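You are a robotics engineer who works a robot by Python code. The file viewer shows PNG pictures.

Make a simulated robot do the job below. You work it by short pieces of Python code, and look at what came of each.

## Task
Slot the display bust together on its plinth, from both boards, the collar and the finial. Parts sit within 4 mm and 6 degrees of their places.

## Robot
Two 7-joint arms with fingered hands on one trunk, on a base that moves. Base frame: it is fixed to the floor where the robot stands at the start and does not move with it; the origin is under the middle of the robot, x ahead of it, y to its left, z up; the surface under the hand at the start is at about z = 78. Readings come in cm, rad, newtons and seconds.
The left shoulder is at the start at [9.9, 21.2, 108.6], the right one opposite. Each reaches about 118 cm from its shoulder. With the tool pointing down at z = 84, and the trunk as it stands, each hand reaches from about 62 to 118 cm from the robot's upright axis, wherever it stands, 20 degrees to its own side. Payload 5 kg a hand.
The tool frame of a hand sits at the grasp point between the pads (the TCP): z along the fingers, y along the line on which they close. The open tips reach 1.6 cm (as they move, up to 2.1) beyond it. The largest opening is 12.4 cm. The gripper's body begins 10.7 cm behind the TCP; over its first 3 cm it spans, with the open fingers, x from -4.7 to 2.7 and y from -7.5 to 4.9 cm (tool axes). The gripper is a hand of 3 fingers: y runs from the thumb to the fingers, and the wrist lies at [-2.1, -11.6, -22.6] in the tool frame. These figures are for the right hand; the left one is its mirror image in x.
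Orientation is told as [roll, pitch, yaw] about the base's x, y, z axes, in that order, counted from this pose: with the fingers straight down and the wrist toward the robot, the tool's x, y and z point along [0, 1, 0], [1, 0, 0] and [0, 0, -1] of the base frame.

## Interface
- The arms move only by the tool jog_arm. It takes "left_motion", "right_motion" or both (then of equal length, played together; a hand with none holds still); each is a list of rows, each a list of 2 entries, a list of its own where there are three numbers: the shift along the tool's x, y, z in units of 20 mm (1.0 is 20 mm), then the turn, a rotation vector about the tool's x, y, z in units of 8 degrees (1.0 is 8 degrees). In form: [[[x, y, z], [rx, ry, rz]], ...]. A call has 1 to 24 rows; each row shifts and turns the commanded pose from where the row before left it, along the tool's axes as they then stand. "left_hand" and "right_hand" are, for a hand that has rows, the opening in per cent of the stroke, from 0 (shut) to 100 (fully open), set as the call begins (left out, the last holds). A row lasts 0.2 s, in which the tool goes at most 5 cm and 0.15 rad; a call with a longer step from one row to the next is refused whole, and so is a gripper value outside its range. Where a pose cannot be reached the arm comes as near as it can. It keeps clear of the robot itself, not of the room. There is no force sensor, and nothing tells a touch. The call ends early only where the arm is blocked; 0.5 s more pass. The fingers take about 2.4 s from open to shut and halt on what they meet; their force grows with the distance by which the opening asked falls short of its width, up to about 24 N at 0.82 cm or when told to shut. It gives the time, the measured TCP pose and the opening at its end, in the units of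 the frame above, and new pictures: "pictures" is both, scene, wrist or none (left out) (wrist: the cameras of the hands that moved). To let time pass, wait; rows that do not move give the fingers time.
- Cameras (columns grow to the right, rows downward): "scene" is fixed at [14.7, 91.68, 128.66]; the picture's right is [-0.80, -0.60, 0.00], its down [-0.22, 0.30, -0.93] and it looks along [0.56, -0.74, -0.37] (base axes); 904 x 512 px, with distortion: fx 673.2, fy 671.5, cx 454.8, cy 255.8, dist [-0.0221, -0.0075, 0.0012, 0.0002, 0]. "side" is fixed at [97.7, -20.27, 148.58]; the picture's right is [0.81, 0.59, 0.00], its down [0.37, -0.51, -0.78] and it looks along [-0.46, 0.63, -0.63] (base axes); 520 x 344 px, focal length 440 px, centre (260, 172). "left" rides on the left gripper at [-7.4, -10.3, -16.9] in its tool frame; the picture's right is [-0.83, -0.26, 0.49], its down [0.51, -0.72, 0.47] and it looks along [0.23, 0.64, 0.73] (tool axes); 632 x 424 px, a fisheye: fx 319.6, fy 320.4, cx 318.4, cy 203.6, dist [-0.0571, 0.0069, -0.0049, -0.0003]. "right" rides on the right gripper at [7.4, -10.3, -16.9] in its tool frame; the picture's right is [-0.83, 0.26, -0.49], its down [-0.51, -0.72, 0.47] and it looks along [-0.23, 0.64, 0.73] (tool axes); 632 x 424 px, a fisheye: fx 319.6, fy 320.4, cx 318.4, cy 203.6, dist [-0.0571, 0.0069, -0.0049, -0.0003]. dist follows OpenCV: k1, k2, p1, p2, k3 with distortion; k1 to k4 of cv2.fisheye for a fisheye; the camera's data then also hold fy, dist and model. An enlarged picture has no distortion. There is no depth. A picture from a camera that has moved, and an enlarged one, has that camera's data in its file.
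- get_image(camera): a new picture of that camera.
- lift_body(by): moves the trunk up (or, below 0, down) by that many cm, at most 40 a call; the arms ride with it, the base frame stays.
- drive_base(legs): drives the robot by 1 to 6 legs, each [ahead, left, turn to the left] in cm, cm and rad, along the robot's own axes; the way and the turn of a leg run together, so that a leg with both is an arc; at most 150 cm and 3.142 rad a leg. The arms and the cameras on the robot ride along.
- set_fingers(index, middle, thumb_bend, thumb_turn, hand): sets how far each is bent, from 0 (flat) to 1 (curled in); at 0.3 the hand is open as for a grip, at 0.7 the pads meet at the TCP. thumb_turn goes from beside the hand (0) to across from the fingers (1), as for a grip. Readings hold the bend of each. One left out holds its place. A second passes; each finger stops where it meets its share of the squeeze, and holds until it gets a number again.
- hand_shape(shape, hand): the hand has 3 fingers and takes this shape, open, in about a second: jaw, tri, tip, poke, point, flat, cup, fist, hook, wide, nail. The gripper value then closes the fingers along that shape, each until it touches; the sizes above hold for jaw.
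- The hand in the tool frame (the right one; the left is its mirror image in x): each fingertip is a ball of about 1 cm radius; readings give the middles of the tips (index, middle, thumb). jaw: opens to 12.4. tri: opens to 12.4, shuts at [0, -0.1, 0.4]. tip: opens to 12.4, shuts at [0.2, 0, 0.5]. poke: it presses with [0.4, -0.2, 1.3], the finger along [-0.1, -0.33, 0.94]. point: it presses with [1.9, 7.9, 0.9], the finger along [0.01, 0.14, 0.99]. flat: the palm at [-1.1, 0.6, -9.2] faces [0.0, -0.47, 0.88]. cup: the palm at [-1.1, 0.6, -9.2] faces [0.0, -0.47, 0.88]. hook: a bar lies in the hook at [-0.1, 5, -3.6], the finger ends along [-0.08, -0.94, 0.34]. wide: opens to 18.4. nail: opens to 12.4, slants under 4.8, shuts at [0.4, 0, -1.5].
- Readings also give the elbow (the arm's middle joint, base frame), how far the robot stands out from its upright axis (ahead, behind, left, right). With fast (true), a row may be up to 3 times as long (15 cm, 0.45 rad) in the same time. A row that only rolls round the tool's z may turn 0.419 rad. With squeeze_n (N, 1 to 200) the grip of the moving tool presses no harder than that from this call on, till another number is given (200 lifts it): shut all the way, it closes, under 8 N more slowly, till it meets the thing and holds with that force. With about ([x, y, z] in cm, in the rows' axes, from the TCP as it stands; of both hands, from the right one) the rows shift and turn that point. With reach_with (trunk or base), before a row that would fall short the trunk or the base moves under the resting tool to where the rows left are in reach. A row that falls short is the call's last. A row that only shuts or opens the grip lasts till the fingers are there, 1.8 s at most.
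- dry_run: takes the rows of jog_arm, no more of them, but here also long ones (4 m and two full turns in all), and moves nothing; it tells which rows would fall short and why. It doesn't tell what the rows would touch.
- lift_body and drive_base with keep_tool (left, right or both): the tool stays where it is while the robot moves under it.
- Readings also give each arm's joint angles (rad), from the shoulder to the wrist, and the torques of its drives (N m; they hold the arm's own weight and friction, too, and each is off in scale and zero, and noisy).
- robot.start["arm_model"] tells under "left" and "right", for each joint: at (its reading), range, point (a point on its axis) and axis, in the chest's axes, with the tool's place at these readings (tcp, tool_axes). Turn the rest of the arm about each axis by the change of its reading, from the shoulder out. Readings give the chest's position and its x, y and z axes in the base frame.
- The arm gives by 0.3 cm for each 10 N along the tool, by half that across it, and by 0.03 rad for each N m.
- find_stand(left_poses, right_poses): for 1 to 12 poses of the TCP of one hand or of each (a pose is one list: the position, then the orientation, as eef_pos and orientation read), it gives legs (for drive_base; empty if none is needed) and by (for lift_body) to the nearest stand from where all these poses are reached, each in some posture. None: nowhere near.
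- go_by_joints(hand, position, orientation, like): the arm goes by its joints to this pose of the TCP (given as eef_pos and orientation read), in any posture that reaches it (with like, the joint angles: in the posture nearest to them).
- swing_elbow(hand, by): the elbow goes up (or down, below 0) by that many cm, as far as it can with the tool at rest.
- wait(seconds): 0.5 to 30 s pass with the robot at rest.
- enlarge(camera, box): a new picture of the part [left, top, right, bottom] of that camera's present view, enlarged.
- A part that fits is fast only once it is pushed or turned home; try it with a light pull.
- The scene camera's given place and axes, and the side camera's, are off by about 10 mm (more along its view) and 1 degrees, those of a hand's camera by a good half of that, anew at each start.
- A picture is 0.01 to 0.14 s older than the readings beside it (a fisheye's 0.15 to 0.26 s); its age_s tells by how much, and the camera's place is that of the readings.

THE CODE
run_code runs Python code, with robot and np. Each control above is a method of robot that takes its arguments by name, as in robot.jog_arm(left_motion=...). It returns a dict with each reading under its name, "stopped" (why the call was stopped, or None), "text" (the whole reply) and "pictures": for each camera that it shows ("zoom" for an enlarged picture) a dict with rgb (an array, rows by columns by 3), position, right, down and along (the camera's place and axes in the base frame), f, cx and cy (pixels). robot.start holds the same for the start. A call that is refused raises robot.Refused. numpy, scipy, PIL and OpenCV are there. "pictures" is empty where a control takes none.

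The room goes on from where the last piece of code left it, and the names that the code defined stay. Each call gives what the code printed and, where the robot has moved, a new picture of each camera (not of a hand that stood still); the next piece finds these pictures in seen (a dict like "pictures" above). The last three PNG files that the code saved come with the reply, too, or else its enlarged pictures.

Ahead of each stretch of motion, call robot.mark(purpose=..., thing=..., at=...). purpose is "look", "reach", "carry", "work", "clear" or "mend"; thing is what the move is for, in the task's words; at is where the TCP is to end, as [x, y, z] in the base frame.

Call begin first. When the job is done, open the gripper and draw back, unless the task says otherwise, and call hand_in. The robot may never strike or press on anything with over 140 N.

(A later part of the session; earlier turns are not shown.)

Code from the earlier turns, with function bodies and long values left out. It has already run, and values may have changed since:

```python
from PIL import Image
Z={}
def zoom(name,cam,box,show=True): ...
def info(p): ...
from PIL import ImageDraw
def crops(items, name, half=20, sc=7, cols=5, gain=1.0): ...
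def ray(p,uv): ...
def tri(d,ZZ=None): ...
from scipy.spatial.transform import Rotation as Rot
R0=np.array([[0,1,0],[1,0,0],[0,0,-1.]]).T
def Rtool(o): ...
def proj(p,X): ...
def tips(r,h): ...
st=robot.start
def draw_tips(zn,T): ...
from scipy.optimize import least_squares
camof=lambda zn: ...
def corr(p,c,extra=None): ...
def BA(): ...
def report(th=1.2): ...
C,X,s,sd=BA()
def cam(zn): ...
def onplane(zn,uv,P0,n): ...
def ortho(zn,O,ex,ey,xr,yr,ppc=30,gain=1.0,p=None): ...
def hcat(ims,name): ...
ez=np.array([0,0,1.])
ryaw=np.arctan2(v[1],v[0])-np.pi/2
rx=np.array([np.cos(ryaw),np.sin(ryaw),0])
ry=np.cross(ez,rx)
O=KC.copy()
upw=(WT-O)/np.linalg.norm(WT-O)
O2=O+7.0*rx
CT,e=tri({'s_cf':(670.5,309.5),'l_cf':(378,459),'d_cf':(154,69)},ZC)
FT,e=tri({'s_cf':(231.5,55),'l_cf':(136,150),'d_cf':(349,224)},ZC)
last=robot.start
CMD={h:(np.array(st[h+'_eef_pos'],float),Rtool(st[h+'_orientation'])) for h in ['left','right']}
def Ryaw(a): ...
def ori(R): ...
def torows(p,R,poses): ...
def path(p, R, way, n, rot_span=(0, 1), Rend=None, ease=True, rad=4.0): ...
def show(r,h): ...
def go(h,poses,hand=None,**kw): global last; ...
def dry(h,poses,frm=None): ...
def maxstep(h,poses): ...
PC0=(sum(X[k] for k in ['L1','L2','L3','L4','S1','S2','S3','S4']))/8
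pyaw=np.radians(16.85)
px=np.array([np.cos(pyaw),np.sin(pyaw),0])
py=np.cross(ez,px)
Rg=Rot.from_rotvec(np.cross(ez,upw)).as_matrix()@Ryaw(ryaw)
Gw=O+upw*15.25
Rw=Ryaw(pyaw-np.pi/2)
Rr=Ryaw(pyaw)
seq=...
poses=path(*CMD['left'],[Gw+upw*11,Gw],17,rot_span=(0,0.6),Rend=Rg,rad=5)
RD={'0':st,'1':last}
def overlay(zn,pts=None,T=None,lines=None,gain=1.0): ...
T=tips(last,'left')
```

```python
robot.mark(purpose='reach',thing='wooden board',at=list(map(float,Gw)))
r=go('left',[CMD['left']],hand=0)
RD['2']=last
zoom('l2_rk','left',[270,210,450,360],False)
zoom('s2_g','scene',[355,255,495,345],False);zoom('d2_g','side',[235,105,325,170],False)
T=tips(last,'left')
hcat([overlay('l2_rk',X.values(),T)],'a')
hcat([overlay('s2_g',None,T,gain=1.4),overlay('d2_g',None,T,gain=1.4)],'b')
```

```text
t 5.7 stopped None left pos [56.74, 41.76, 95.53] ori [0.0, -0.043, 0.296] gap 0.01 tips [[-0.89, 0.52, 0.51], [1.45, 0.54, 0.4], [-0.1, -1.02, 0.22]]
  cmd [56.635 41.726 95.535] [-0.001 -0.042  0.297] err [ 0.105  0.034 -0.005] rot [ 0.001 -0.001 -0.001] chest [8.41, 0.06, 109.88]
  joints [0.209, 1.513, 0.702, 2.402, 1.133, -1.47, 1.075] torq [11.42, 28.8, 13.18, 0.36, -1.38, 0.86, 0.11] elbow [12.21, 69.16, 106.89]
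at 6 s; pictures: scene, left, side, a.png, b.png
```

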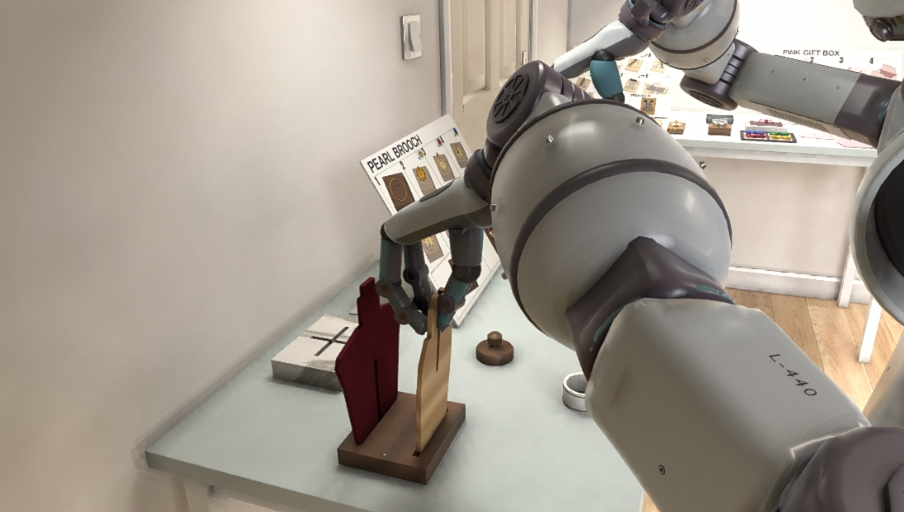

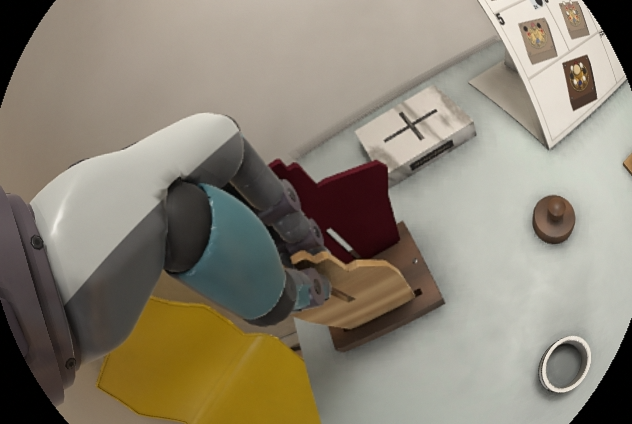

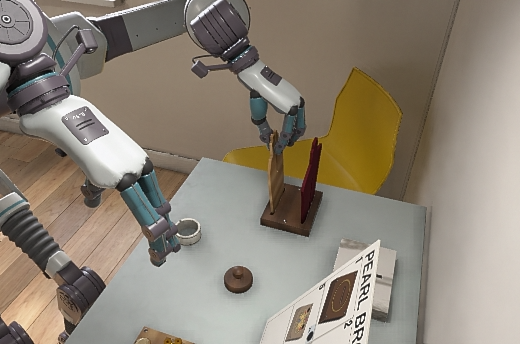

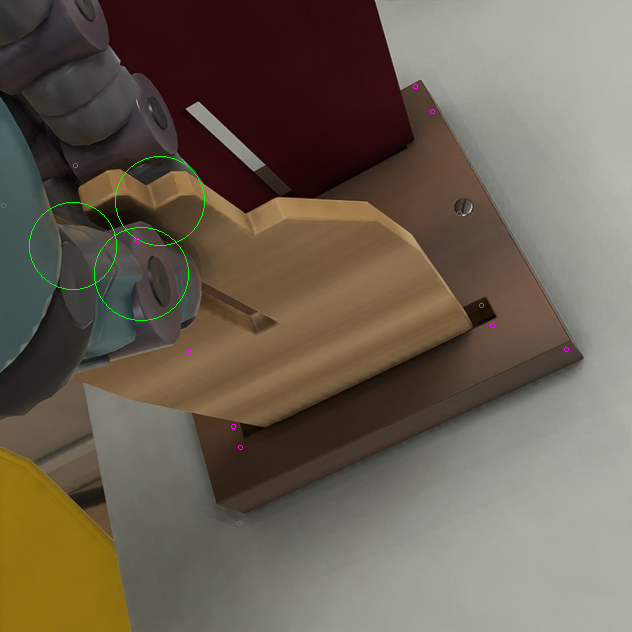

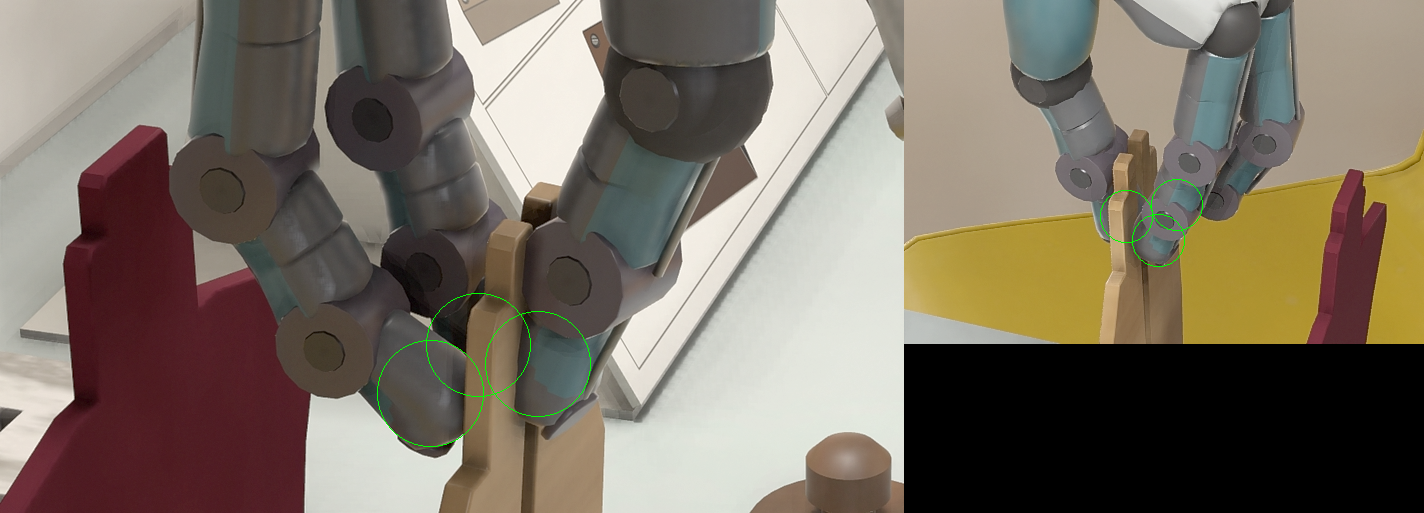

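```python
from scipy.ndimage import map_coordinates, gaussian_filter
def mirror(half): return half+[(-u,h) for u,h in half[::-1]]
WOOD=mirror([(0.34,8.45),(0.34,18.1),(0.52,18.35),(1.2,18.35),(1.37,18.2),(1.37,17.2),(1.97,17.2),(2.17,17.0),(2.17,14.0),(2.95,14.0),(4.35,11.6),(4.52,8.5),(4.0,0.0)])
# board frame: columns n (normal), u (width), h (up); origin at h=0 in the middle
def bpose(o,yaw,lean=0,roll=0): return np.array(o,float),Rot.from_euler('z',yaw).as_matrix()@Rot.from_euler('y',lean).as_matrix()@Rot.from_euler('x',roll).as_matrix()
def blines(poly,pose,t=0.6,p=None):
    o,R=pose;L=[]
    sides=(-1,1) if p is None else (np.sign((p['position']-o)@R[:,0]),)
    for s_ in sides: L.append([o+R@np.array([s_*t/2,u,h]) for u,h in poly+poly[:1]])
    if p is not None:
        s_=-sides[0]
        P2=np.array(poly+poly[:1]);area=np.sum(P2[:-1,0]*P2[1:,1]-P2[1:,0]*P2[:-1,1])
        for a,b in zip(P2[:-1],P2[1:]):
            d=b-a;nn=np.array([0,d[1],-d[0]])*np.sign(area)
            A=o+R@np.array([s_*t/2,*a]);B=o+R@np.array([s_*t/2,*b])
            if (p['position']-A)@(R@nn)>0: L.append([A,B])
    return L
zoom('s2_w','scene',[385,280,485,470],False);zoom('d2_w','side',[245,120,315,225],False);zoom('d2_h','side',[258,118,312,160],False);zoom('s2_h','scene',[400,280,480,345],False)
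zoom('r2_w','right',[0,120,60,215],False)
W2=tri({'s2_g':(543,186),'d2_g':(1123-904,157)},{k:cam(k) for k in Z});W1=tri({'s2_g':(511,223),'d2_g':(1139-904,132)},{k:cam(k) for k in Z})
print(W1,W2);wt=(W1[0]+W2[0])/2;print((wt-O)@rx,(wt-O)@ry,wt[2])
pose=bpose(O+0.06*ry,ryaw,np.arctan2((wt-O)@rx,18.35))
T=tips(last,'left')
hcat([overlay('s2_h',None,T,blines(WOOD,pose,p=cam('s2_h')),1.6),overlay('d2_h',None,T,blines(WOOD,pose,p=cam('d2_h')),1.4)],'a')
hcat([overlay('s2_w',None,T,blines(WOOD,pose,p=cam('s2_w')),1.),overlay('d2_w',None,T,blines(WOOD,pose,p=cam('d2_w')),1.)],'b')
print(last['left_bend'])
```

```text
(array([55.625, 42.281, 98.636]), [0.02, 0.02]) (array([56.132, 40.592, 98.611]), [0.03, 0.03])
-1.447283387091545 -0.03979550698053168 98.62344149542199
[0.7, 0.71, 0.69, 1.0]
at 6 s; pictures: a.png, b.png
```

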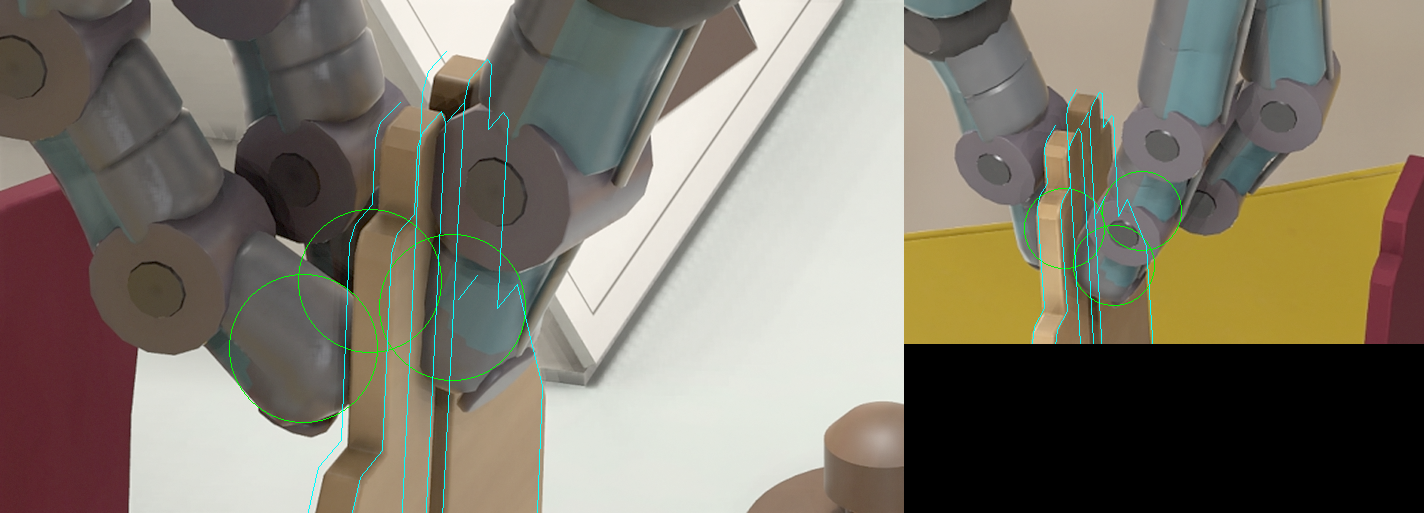

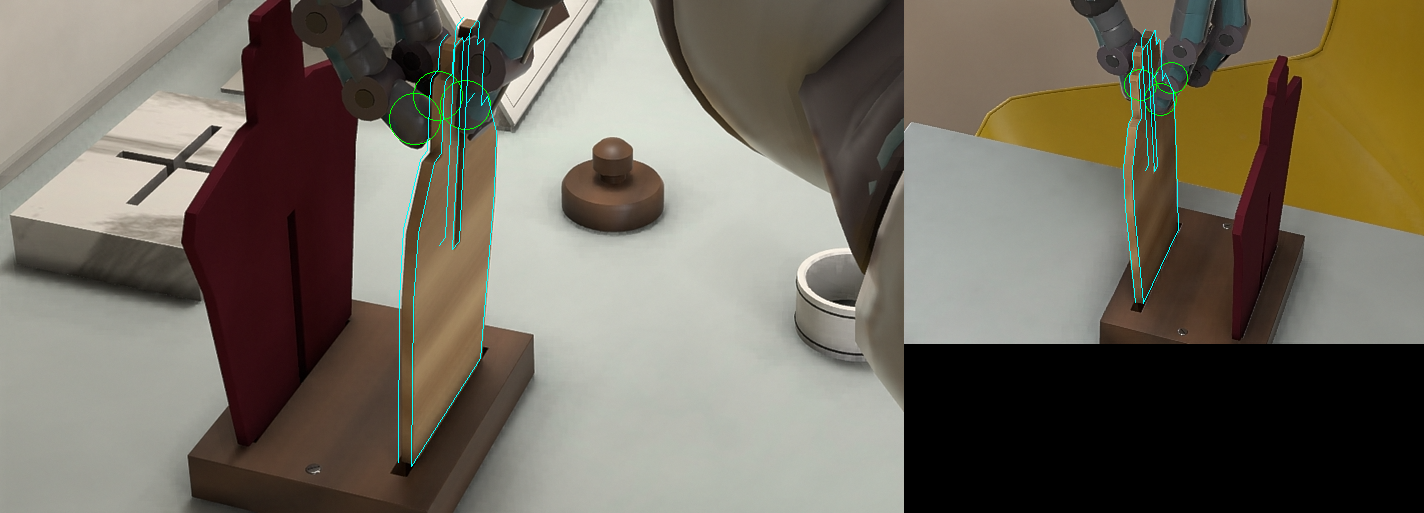

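```python
upb=pose[1][:,2]
tgt=CMD['left'][0]+upb*5.5
poses=path(*CMD['left'],[tgt],8)
robot.mark(purpose='carry',thing='wooden board',at=list(map(float,tgt)))
r=go('left',poses);RD['3']=last
zoom('l3_w','left',[270,210,450,360],False);zoom('l3_pl','left',[340,85,480,195],False)
zoom('s3_w','scene',[385,235,485,440],False);zoom('s3_b','scene',[395,375,475,445],False);zoom('d3_w','side',[245,100,315,210],False);zoom('r3_w','right',[0,120,60,215],False)
hcat([overlay('l3_w'),overlay('r3_w')],'a')
hcat([overlay('s3_w'),overlay('d3_w')],'b')
hcat([overlay('s3_b')],'c')
```

```text
t 7.7 stopped None left pos [56.4, 41.71, 101.14] ori [0.0, -0.043, 0.296] gap 0.01 tips [[-0.9, 0.37, 0.5], [1.47, 0.57, 0.26], [-0.05, -0.93, 0.27]]
  cmd [ 56.221  41.599 101.018] [-0.001 -0.042  0.297] err [0.179 0.111 0.122] rot [ 0.001 -0.001 -0.001] chest [8.41, 0.06, 109.88]
  joints [0.283, 1.562, 0.757, 2.372, 1.251, -1.529, 1.056] torq [11.97, 30.45, 13.27, -1.57, -1.34, 0.9, 0.15] elbow [13.12, 69.22, 109.77]
at 8 s; pictures: scene, left, side, a.png, b.png, c.png
```

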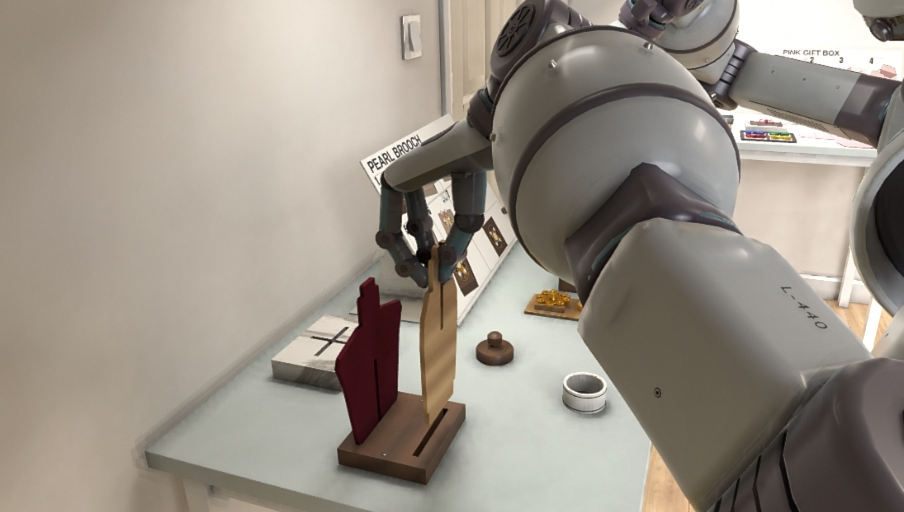

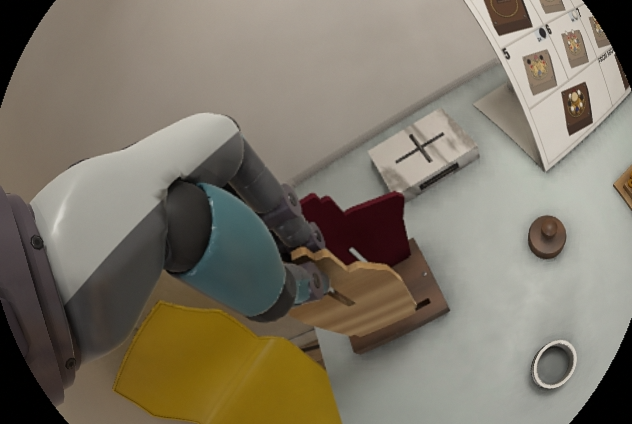

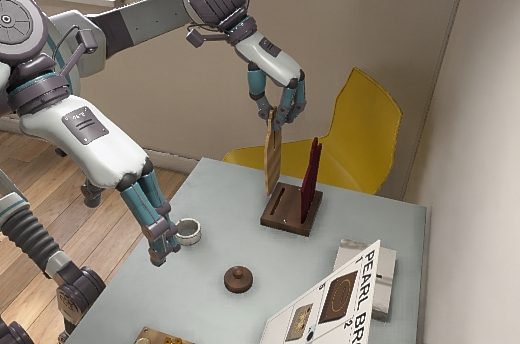

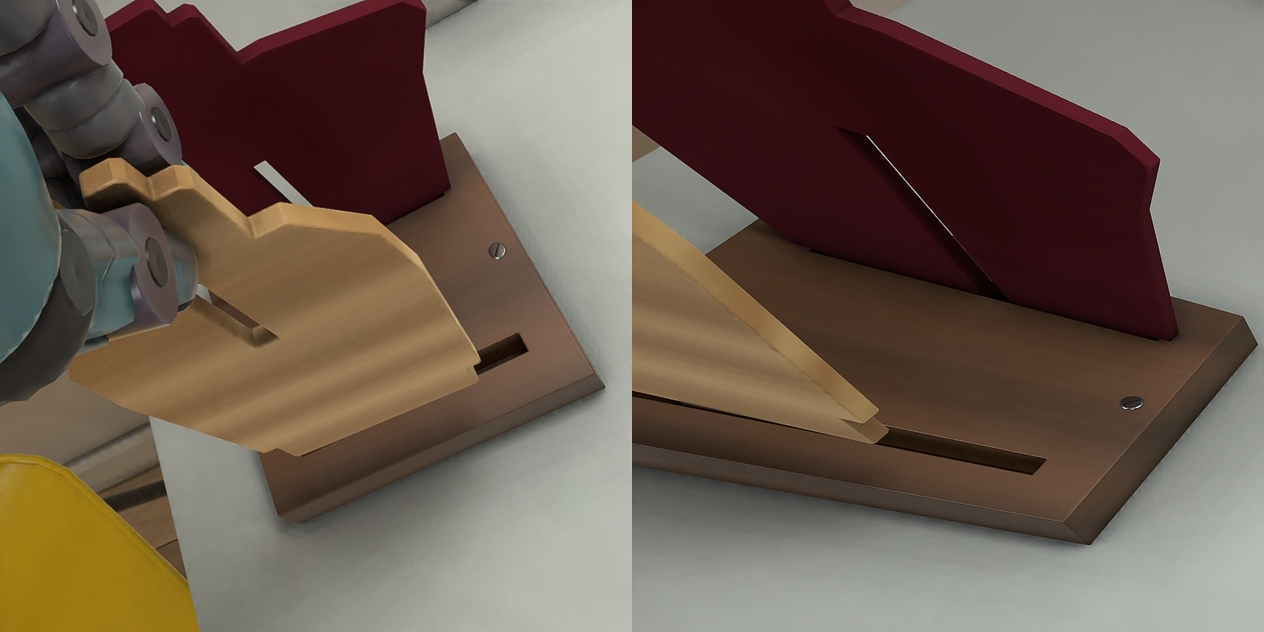

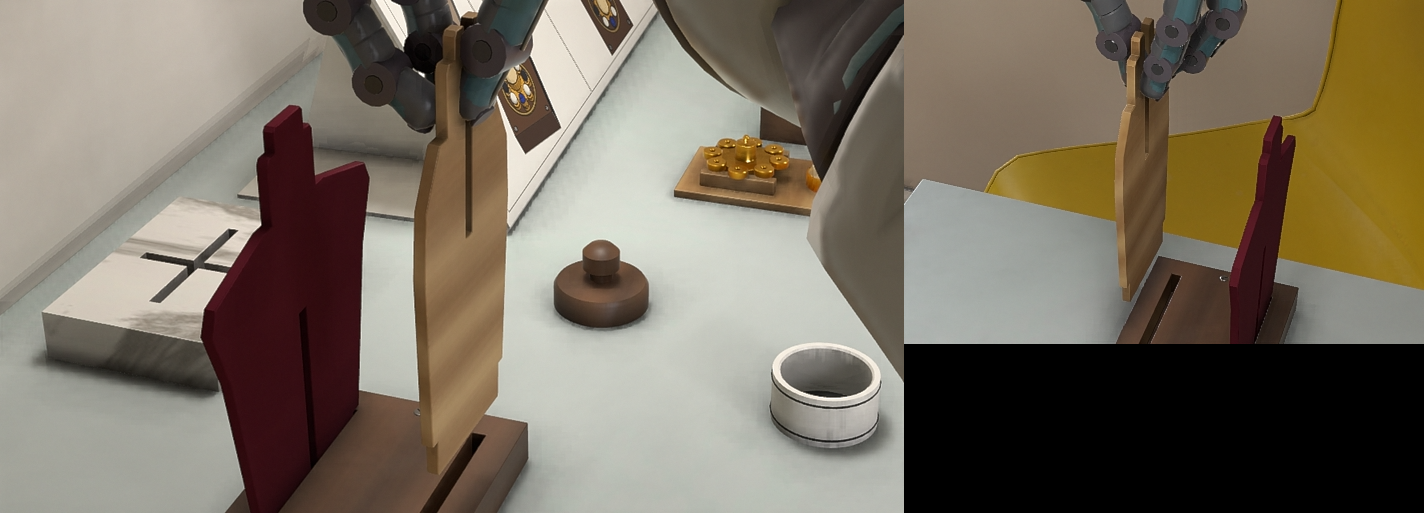

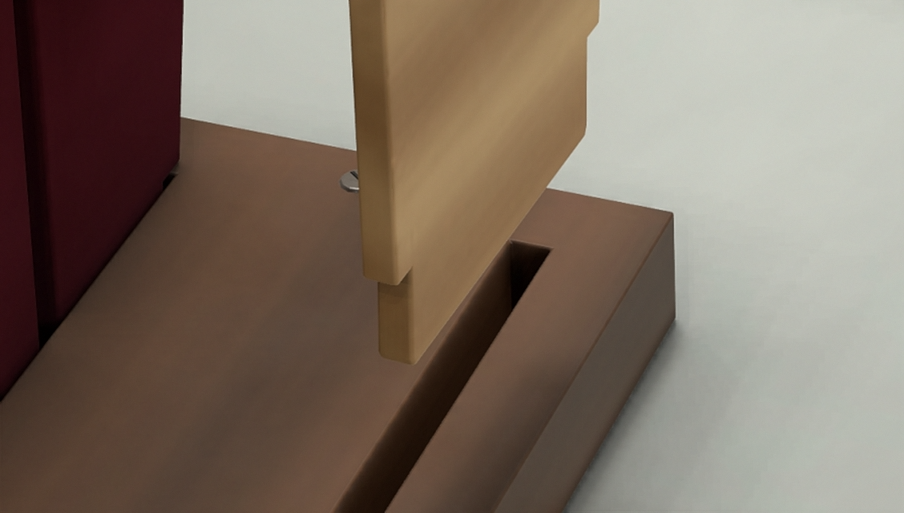

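```python
_G={}
def gimg(zn):
    if zn not in _G or _G[zn][0] is not Z[zn]['rgb']:
        a=Z[zn]['rgb'].astype(float);a=255*(a/255)**0.7
        _G[zn]=(Z[zn]['rgb'],[gaussian_filter(a[...,c],0.9) for c in range(3)])
    return _G[zn][1]
def find_edges(zn,p,segs,w=5,step=7,th=3.0,mask=None):
    G=gimg(zn);H,W=G[0].shape;out=[]
    ss=np.arange(-w,w+0.01,0.5)
    for i,(A,B) in enumerate(segs):
        if min((A-p['position'])@p['along'],(B-p['position'])@p['along'])<2: continue
        a,b=proj(p,A),proj(p,B);Lp=np.linalg.norm(b-a)
        if Lp<10: continue
        n=min(int(Lp/step),40);d=(b-a)/Lp;nn=np.array([-d[1],d[0]])
        for t in np.linspace(min(4/Lp+0.02,0.4),1-min(4/Lp+0.02,0.4),max(n,1)):
            c=proj(p,A+(B-A)*t)
            if not(w+3<c[0]<W-w-4 and w+3<c[1]<H-w-4): continue
            if mask is not None and mask(zn,c,A+(B-A)*t): continue
            pts=c+ss[:,None,None]*nn+np.array([-2,0,2])[None,:,None]*d
            prof=np.stack([map_coordinates(g,[pts[...,1],pts[...,0]],order=1).mean(1) for g in G],1)
            gr=np.linalg.norm(np.gradient(prof,0.5,axis=0),axis=1)
            k=np.argmax(gr*np.exp(-0.5*(ss/(w*0.8))**2))
            if k==0 or k==len(ss)-1 or gr[k]<th: continue
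            if gr[k]<gr[k-1] and k>1: k-=1
            elif gr[k]<gr[k+1] and k<len(ss)-2: k+=1
            if gr[k]<max(gr[k-1],gr[k+1]): continue
            off=0.5*(gr[k-1]-gr[k+1])/(gr[k-1]-2*gr[k]+gr[k+1]-1e-9)*0.5
            out.append((i,t,c+nn*(ss[k]+off),nn))
    return out
def edgefit(x0,build,prior=None,ws=(7,4,3,2.5),verbose=True,mask=None,th=3.0):
    # build(x)-> {zn:(camera,segments)}
    x=np.array(x0,float)
    for w in ws:
        B=build(x);M={zn:find_edges(zn,p,s_,w,mask=mask,th=th) for zn,(p,s_) in B.items()}
        M={zn:(np.array([m[0] for m in v]),np.array([m[1] for m in v]),np.array([m[2] for m in v]),np.array([m[3] for m in v])) for zn,v in M.items() if v}
        def res(x,parts=False):
            B=build(x);r={}
            for zn,(i,t,uv,nn) in M.items():
                p,s_=B[zn];s_=np.array(s_);P=s_[i,0]+(s_[i,1]-s_[i,0])*t[:,None]
                r[zn]=((proj(p,P)-uv)*nn).sum(1)
            if parts: return r
            return np.concatenate(list(r.values())+([prior(x)] if prior else []))
        def loss(z):
            n=sum(len(m[0]) for m in M.values());sc=0.8**2
            rho=np.stack([z,np.ones_like(z),np.zeros_like(z)])
            zz=z[:n]/sc;rho[0,:n]=sc*np.log1p(zz);rho[1,:n]=1/(1+zz);rho[2,:n]=0
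            return rho
        s=least_squares(res,x,loss=loss,x_scale='jac',max_nfev=25);x=s.x
    if verbose: print({zn:(len(v),round(float(np.median(np.abs(v))),2),round(float(np.mean(np.abs(v)<1)),2)) for zn,v in res(x,True).items()})
    return x
def loop(P): return [(np.array(P[i]),np.array(P[(i+1)%len(P)])) for i in range(len(P))]
def plinth_segs(c,yaw,dims):
    a,b,ls,ll,ws_,wl=dims
    R=Rot.from_euler('z',yaw).as_matrix();f=lambda x,y:c+R@np.array([x,y,0])
    cr=[(ls,ws_),(wl,ws_),(wl,ll),(-wl,ll),(-wl,ws_),(-ls,ws_),(-ls,-ws_),(-wl,-ws_),(-wl,-ll),(wl,-ll),(wl,-ws_),(ls,-ws_)]
    return loop([f(a,b),f(-a,b),f(-a,-b),f(a,-b)])+loop([f(*q) for q in cr])
def rack_segs(c,yaw,dims):
    a,b,xs,ws_,ls,H=dims
    R=Rot.from_euler('z',yaw).as_matrix();f=lambda x,y,z=0:c+R@np.array([x,y,z])
    return loop([f(a,b),f(-a,b),f(-a,-b),f(a,-b)])+loop([f(-xs+ws_,ls),f(-xs-ws_,ls),f(-xs-ws_,-ls),f(-xs+ws_,-ls)])
def draw(zn,p,segs,gain=1.0,col=(0,255,255)):
    a=Z[zn]['rgb']
    if gain!=1: a=np.clip(255*(a/255.)**(1/gain),0,255).astype(np.uint8)
    im=Image.fromarray(a);d=ImageDraw.Draw(im)
    for A,B in segs:
        a_,b_=proj(p,A),proj(p,B);n=max(int(np.linalg.norm(b_-a_)/5),1)
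        if n>2000: continue
        for t in np.linspace(0,1,n+1):
            u,v=a_+(b_-a_)*t;d.point((round(u),round(v)),fill=col)
    return im
def poly_wood(tw,td,sh=0.1): return mirror([(0.34,8.45),(0.34,18.1),(0.52,18.35),(1.2,18.35),(1.37,18.2),(1.37,17.2),(1.97,17.2),(2.17,17.0),(2.17,14.0),(2.95,14.0),(4.35,11.6),(4.52,8.5),(4.0,sh),(tw,sh),(tw,-td)])
def bsegs(poly,pose,t,p,ref=None):
    # near face outline + far outline where its side wall shows; visibility decided with ref pose
    o,R=pose;o_,R_=ref or pose
    sn=np.sign((p['position']-o_)@R_[:,0]);P2=np.array(poly+poly[:1]);area=np.sum(P2[:-1,0]*P2[1:,1]-P2[1:,0]*P2[:-1,1]);S=[]
    for a,b in zip(P2[:-1],P2[1:]):
        d=b-a;nn=np.array([0,d[1],-d[0]])*np.sign(area)
        vis=(p['position']-(o_+R_@np.array([0,*((a+b)/2)])))@(R_@nn)>0
        s_=-sn if vis else sn
        S.append((o+R@np.array([s_*t/2,*a]),o+R@np.array([s_*t/2,*b])))
    return S
# static model refinement from the start views
RC0=(X['R1']+X['R3'])/2
x0=np.r_[PC0,pyaw,5.41,7.45,3.52,4.535,0.355,0.355,RC0,ryaw,5.44,6.45,3.5,0.37,4.785]
def b0(x):
    P=plinth_segs(x[:3],x[3],x[4:10]);Rk=rack_segs(x[10:13],x[13],list(x[14:19])+[2.15])
    return {**{z:(cam(z),P) for z in ['r_pl','l_pl','s_pl']},**{z:(cam(z),Rk) for z in ['r_rk','l_rk','s_bb','d_rk']}}
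xs=edgefit(x0,b0,ws=(3,2));print(xs[:10],np.degrees(xs[3]),xs[10:],np.degrees(xs[13]))
PS=plinth_segs(xs[:3],xs[3],xs[4:10]);RS=rack_segs(xs[10:13],xs[13],list(xs[14:19])+[2.15])
EX={}
def camx(zn): return corr(Z[zn],C[camof(zn)],EX.get(zn.split('_')[0]))
def register(shot,views,ws=(12,7,4,2.5),e0=None):
    def b(x): return {z:(corr(Z[z],C[camof(z)],x),S) for z,S in views.items()}
    EX[shot]=edgefit(np.zeros(6) if e0 is None else e0,b,prior=lambda x:x/np.array([.1,.1,.1,.002,.002,.002]),ws=ws);print(shot,EX[shot],EX[shot][3:]*1000)
register('l1',{'l1_pl':PS,'l1_rk':RS})
register('l3',{'l3_pl':PS,'l3_w':RS},e0=EX['l1'])
register('r3',{'r3_w':RS},ws=(4,2.5))
hcat([draw('l1_pl',camx('l1_pl'),PS),draw('l1_rk',camx('l1_rk'),RS)],'a')
hcat([draw('l3_pl',camx('l3_pl'),PS),draw('l3_w',camx('l3_w'),RS)],'b')
```

```text
{'r_pl': (219, 0.19, 1.0), 'l_pl': (233, 0.16, 0.99), 's_pl': (206, 0.08, 0.99), 'r_rk': (89, 0.24, 0.93), 'l_rk': (152, 0.55, 0.89), 's_bb': (153, 0.34, 0.92), 'd_rk': (139, 0.25, 0.94)}
[81.762 34.523 81.08   0.294  5.438  7.441  3.528  4.538  0.356  0.353] 16.830815046424874 [60.582 42.928 80.298  0.3    5.466  6.458  3.489  0.365  4.791] 17.17929602055002
{'l1_pl': (247, 0.17, 1.0), 'l1_rk': (148, 0.25, 0.93)}
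l1 [-0.268  0.037  0.325  0.001 -0.     0.004] [ 1.04  -0.212  3.988]
{'l3_pl': (236, 0.11, 1.0), 'l3_w': (138, 0.46, 0.8)}
l3 [-0.176  0.014 -0.016  0.    -0.001  0.001] [ 0.061 -0.555  1.062]
{'r3_w': (162, 0.42, 0.87)}
r3 [ 0.024  0.154 -0.023 -0.003 -0.001  0.001] [-2.693 -1.055  1.49 ]
at 8 s; pictures: a.png, b.png
```

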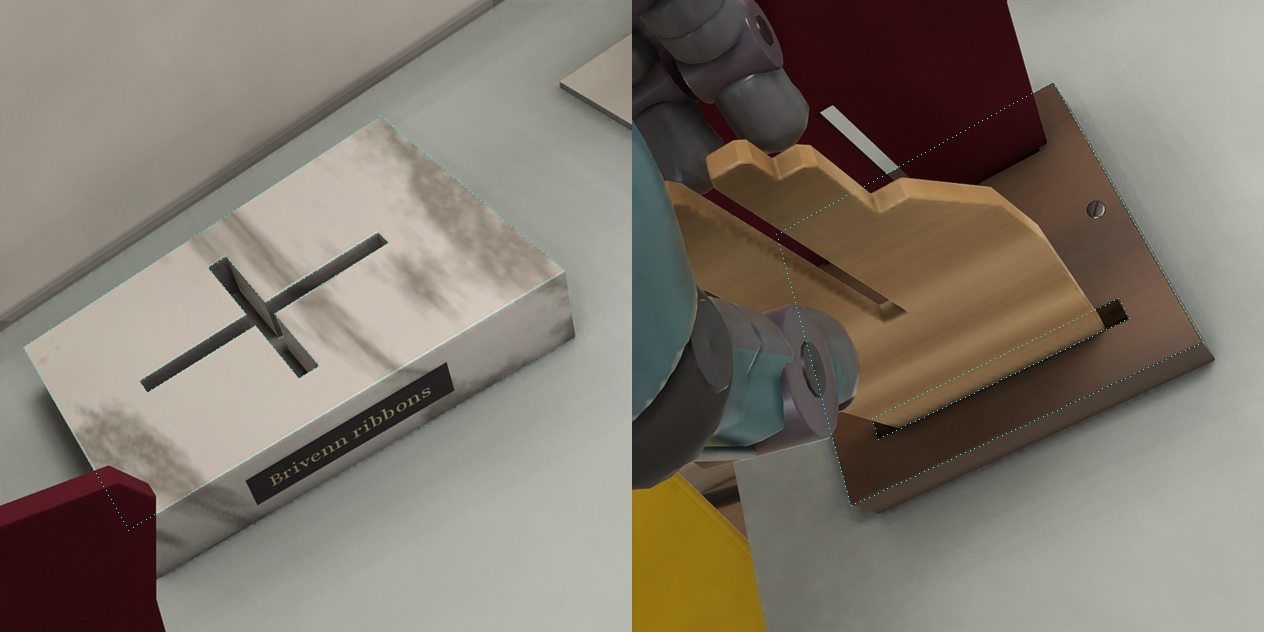

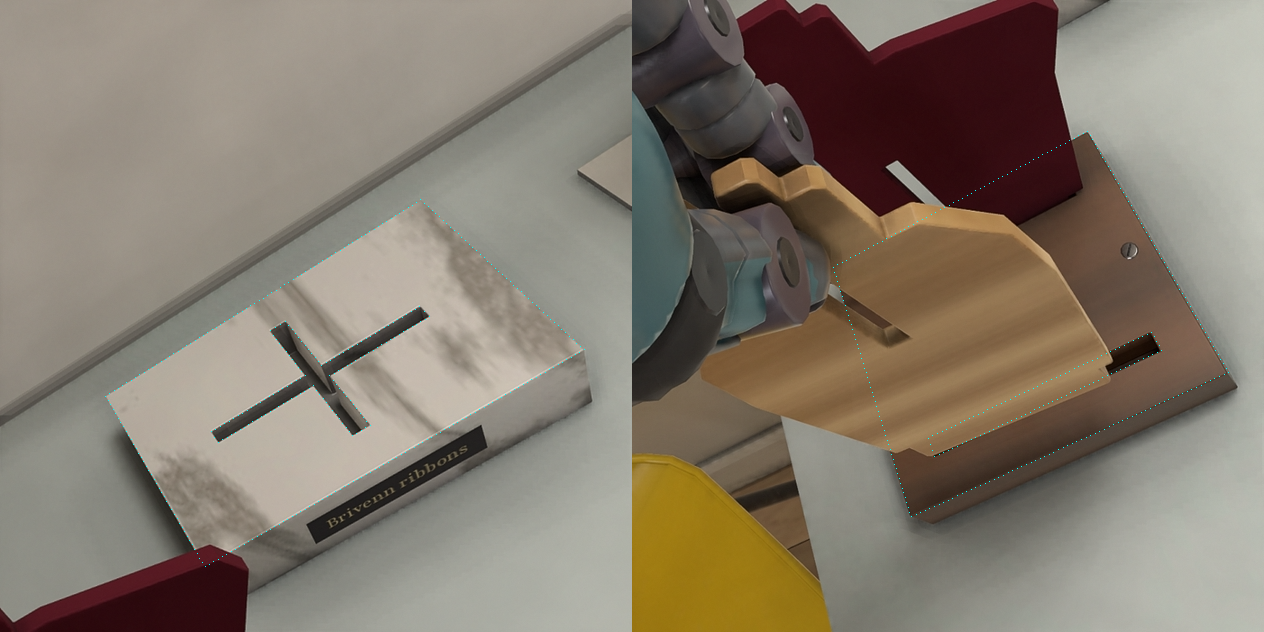

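```python
ZC={k:camx(k) for k in Z}
b1=tri({'s3_b':(414,364),'l3_w':(300,456)},ZC);b2=tri({'s3_b':(586,134),'l3_w':(478,381),'r3_w':(875-632,444)},ZC);print(b1,b2)
W1=tri({'s3_w':(453,26),'d3_w':(1148-904,20)},ZC);W2=tri({'s3_w':(470,14),'d3_w':(1140-904,34)},ZC);print(W1,W2)
bot=(b1[0]+b2[0])/2;top=(W1[0]+W2[0])/2
dv=b1[0]-b2[0];byaw=np.arctan2(dv[1],dv[0])-np.pi/2;n_=np.array([np.cos(byaw),np.sin(byaw),0]);bot=bot+0.3*n_
up=top-bot;Lb=np.linalg.norm(up);up/=Lb;print(Lb,np.linalg.norm(dv),np.degrees(byaw),up@n_,up@np.cross(ez,n_))
x0=np.r_[top-up*18.35,byaw,up@n_,-up@np.cross(ez,n_),np.linalg.norm(dv)/2,Lb-18.35,0.6,0.1]
views=['s3_w','s3_b','d3_w','l3_w','r3_w']
def mkb(views,x0,polyf):
    ref=bpose(x0[:3],*x0[3:6])
    def b(x): return {z:(ZC[z],bsegs(polyf(x),bpose(x[:3],*x[3:6]),x[8] if len(x)>8 else TH,ZC[z],ref)) for z in views}
    return b
bb=mkb(views,x0,lambda x:poly_wood(x[6],x[7],x[9]))
xw=edgefit(x0,bb,ws=(6,4,3,2.5));print(xw,np.degrees(xw[3:6]))
B=bb(xw)
hcat([draw(z,*B[z]) for z in ['l3_w','r3_w']],'a');hcat([draw(z,*B[z]) for z in ['s3_w','d3_w']],'b');hcat([draw(z,*B[z]) for z in ['s3_b']],'c')
```

```text
(array([54.766, 44.949, 84.038]), [0.04, 0.04]) (array([56.56 , 38.396, 83.844]), [0.03, 0.07, 0.06])
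(array([ 55.476,  42.145, 104.119]), [0.0, 0.0]) (array([ 55.93 ,  40.535, 104.046]), [0.05, 0.05])
20.14719296748967 6.7962890577033255 15.310995045375362 -0.017328025837688124 -0.01642211363298425
{'s3_w': (142, 0.26, 0.95), 's3_b': (94, 0.17, 0.99), 'd3_w': (91, 0.6, 0.84), 'l3_w': (155, 0.47, 0.71), 'r3_w': (30, 1.92, 0.0)}
[55.895 41.771 85.746  0.264 -0.019  0.018  3.473  1.768  0.544  0.031] [15.132 -1.095  1.056]
at 8 s; pictures: a.png, b.png, c.png
```

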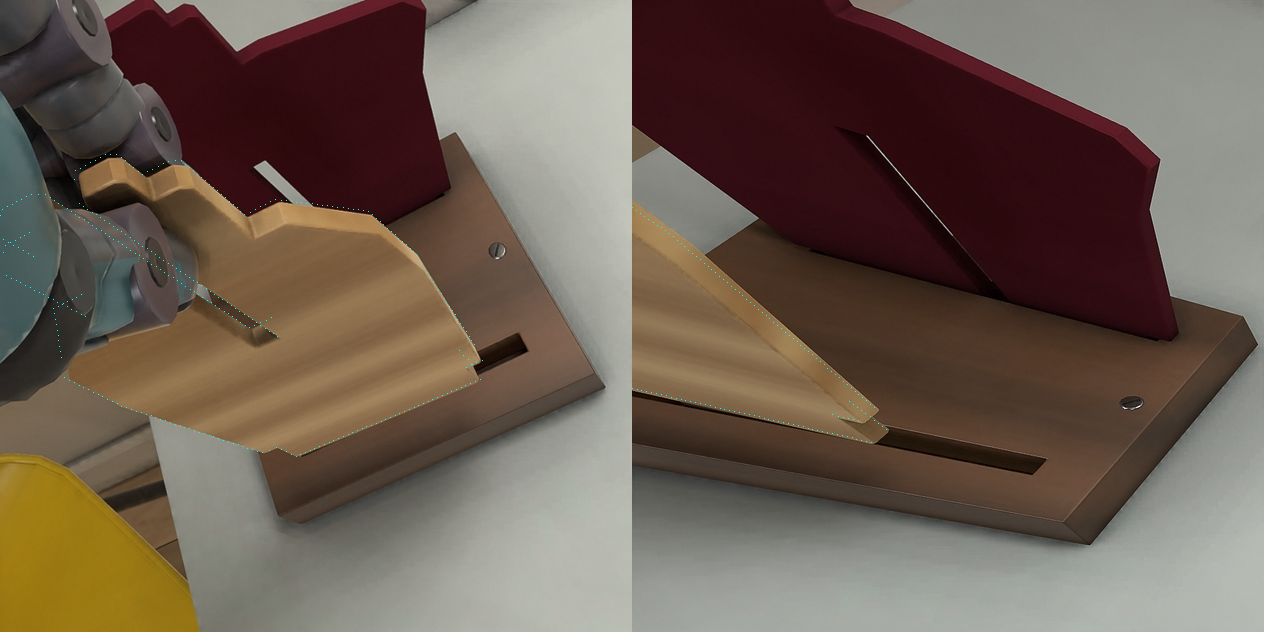

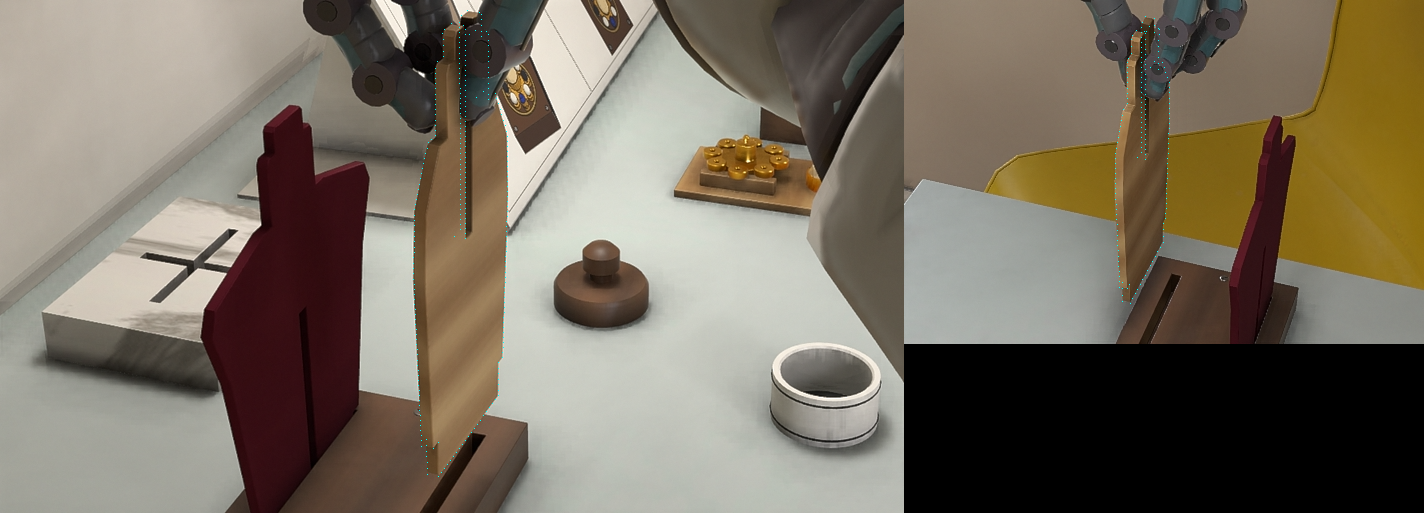

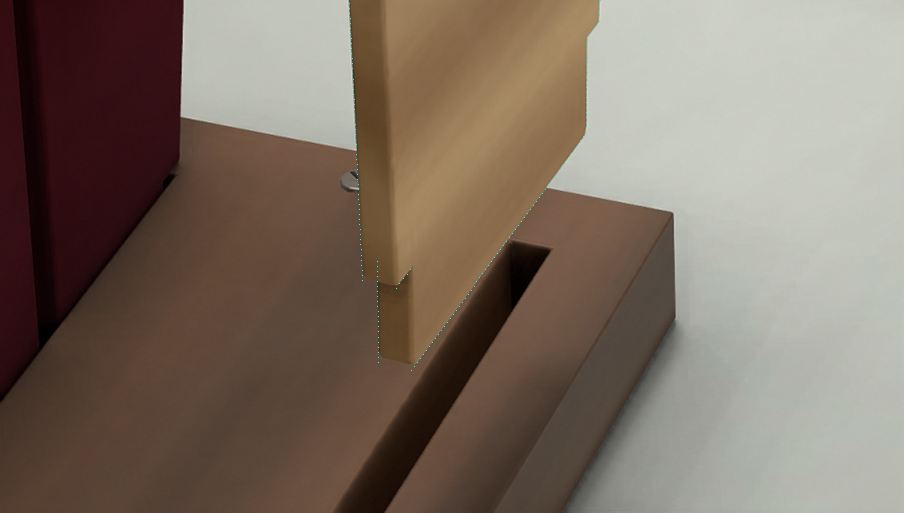

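```python
TH=0.55
PCc=xs[:3].copy();pyaw=xs[3];px=np.array([np.cos(pyaw),np.sin(pyaw),0]);py=np.cross(ez,px)
def meas(h,r=None):
    r=r or last;return np.array(r[h+'_eef_pos'],float),Rtool(r[h+'_orientation'])
def rel(a,b): return a[1].T@(b[0]-a[0]),a[1].T@b[1]      # b in a
def comp(a,b): return a[0]+a[1]@b[0],a[1]@b[1]
def inv(a): return -a[1].T@a[0],a[1].T
WPOLY=poly_wood(3.47,1.77,0.03)
bw=bpose(xw[:3],*xw[3:6]);inh=rel(meas('left'),bw);print('in hand',inh)
goal=bpose(PCc+ez*(1.77+1.0),pyaw-np.pi/2)
tp,tR=comp(goal,inv(inh));print(tp,ori(tR))
p0=CMD['left'][0]
w1=O-1.0*rx-13.0*ry;w1[2]=p0[2]+0.3
w2=tp.copy();w2[2]=p0[2]+0.3;w2-=rx*1.5
poses=path(*CMD['left'],[w1,w2,tp],24,rot_span=(0.03,0.7),Rend=tR,rad=8)
print(maxstep('left',poses))
for q in poses:
    b=comp(q,inh);e=np.array([b[0]+b[1]@np.array([0,u,0]) for u in np.linspace(-4.6,4.6,9)])-O2
    a_,b_=e@rx,e@ry
    print(round(np.hypot(a_,np.maximum(np.abs(b_)-8,0)).min(),1),round(b[0][2]-1.77,1),end=' | ')
print();dry('left',poses)
```

```text
in hand (array([ 0.206, -1.127, 15.36 ]), array([[-0.032,  0.999, -0.018],
       [ 0.999,  0.032,  0.023],
       [ 0.024, -0.017, -1.   ]]))
[82.073 33.817 99.233] [-0.018 -0.023 -1.245]
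(np.float64(1.8686474049984172), np.float64(0.12927614009737273))
8.4 83.9 | 8.3 83.9 | 8.0 83.9 | 7.6 83.9 | 7.2 84.0 | 6.7 84.0 | 6.0 84.0 | 5.1 84.1 | 3.7 84.1 | 2.0 84.1 | 1.8 84.2 | 3.5 84.2 | 4.8 84.2 | 5.5 84.2 | 5.6 84.2 | 5.6 84.2 | 6.2 84.1 | 7.1 84.0 | 8.1 83.9 | 9.1 83.6 | 10.0 83.3 | 10.7 82.9 | 11.2 82.5 | 11.5 82.1 | 
every row is in reach
left fingertips at the last pose, as now bent (base frame): [[81.4, 33.2, 98.8], [83.8, 33.8, 98.9], [81.8, 34.7, 98.9]]
at 8 s; pictures: scene, side
```

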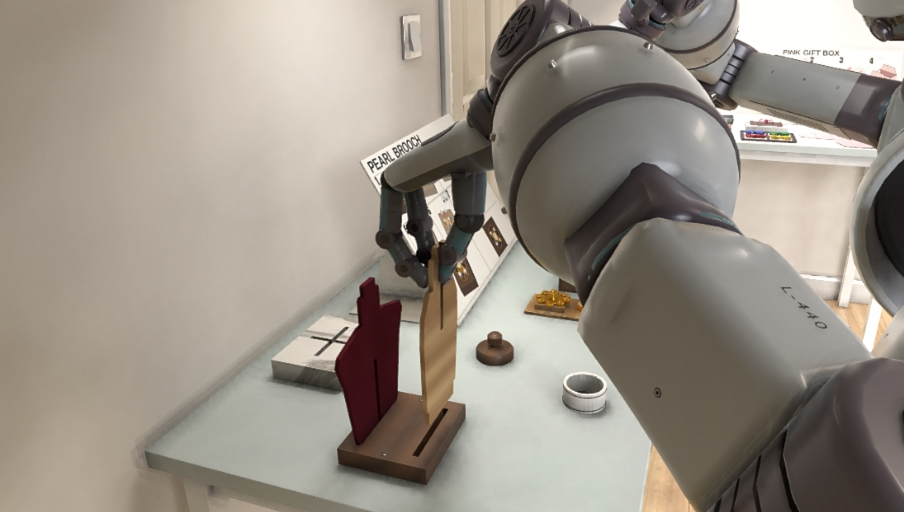

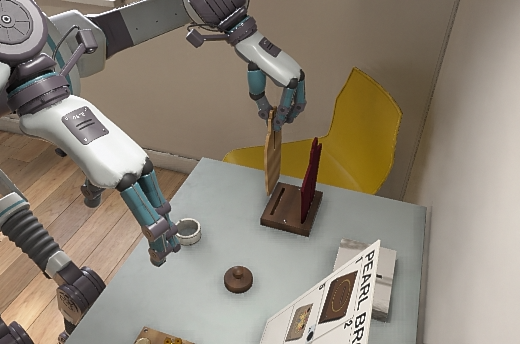

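```python
w1=O-1.5*rx-15.0*ry;w1[2]=p0[2]+0.3
poses=path(*CMD['left'],[w1,w2,tp],24,rot_span=(0.03,0.7),Rend=tR,rad=8)
cl=[]
for q in poses:
    b=comp(q,inh);e=np.array([b[0]+b[1]@np.array([0,u,0]) for u in np.linspace(-4.6,4.6,9)])-O2
    cl.append(np.hypot(e@rx,np.maximum(np.abs(e@ry)-8,0)).min())
print(min(cl),maxstep('left',poses))
robot.mark(purpose='carry',thing='wooden board',at=list(map(float,tp)))
r=go('left',poses);RD['4']=last
```

```text
3.2598156861677867 (np.float64(1.9779317593318135), np.float64(0.12927614009737273))
t 13.0 stopped None left pos [82.15, 33.89, 99.18] ori [-0.017, -0.025, -1.242] gap 0.01 tips [[-0.67, 0.21, 0.51], [1.49, 0.6, 0.3], [0.05, -0.88, 0.33]]
  cmd [82.073 33.817 99.233] [-0.018 -0.023 -1.245] err [ 0.077  0.073 -0.053] rot [-0.001 -0.001  0.003] chest [8.34, -0.02, 109.75]
  joints [-0.414, 2.215, 1.014, 1.36, 2.473, -1.145, -1.04] torq [30.0, 13.77, 15.37, -3.2, 1.19, 0.68, 0.17] elbow [37.8, 57.99, 122.48]
at 13 s; pictures: scene, left, side
```

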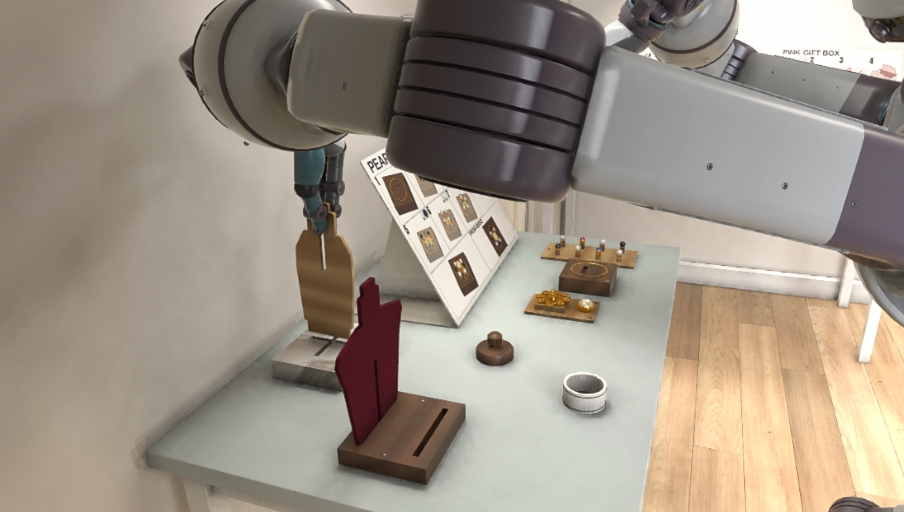

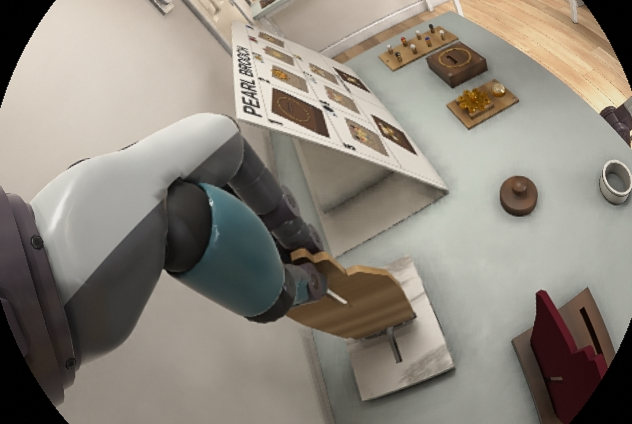

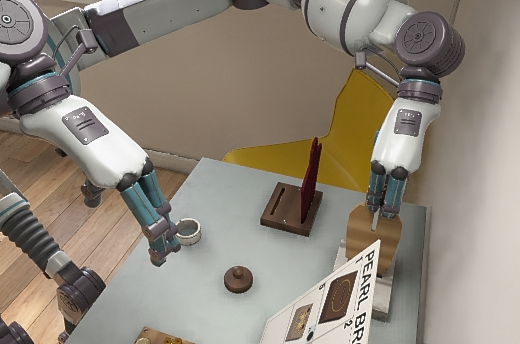

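```python
def shots(n):
    zoom(f'l{n}_pl','left',[335,250,460,405],False);zoom(f'l{n}_w','left',[275,235,425,350],False)
    zoom(f's{n}_pl','scene',[262,305,362,392],False);zoom(f's{n}_w','scene',[280,195,380,345],False)
    zoom(f'r{n}_pl','right',[70,55,180,165],False);zoom(f'r{n}_w','right',[40,0,190,130],False);zoom(f'd{n}_w','side',[335,185,420,300],False)
shots(4)
hcat([overlay('l4_pl'),overlay('r4_pl')],'a');hcat([overlay('s4_pl'),overlay('d4_w')],'b');hcat([overlay('s4_w'),overlay('r4_w')],'c')
```

```text
at 13 s; pictures: a.png, b.png, c.png
```

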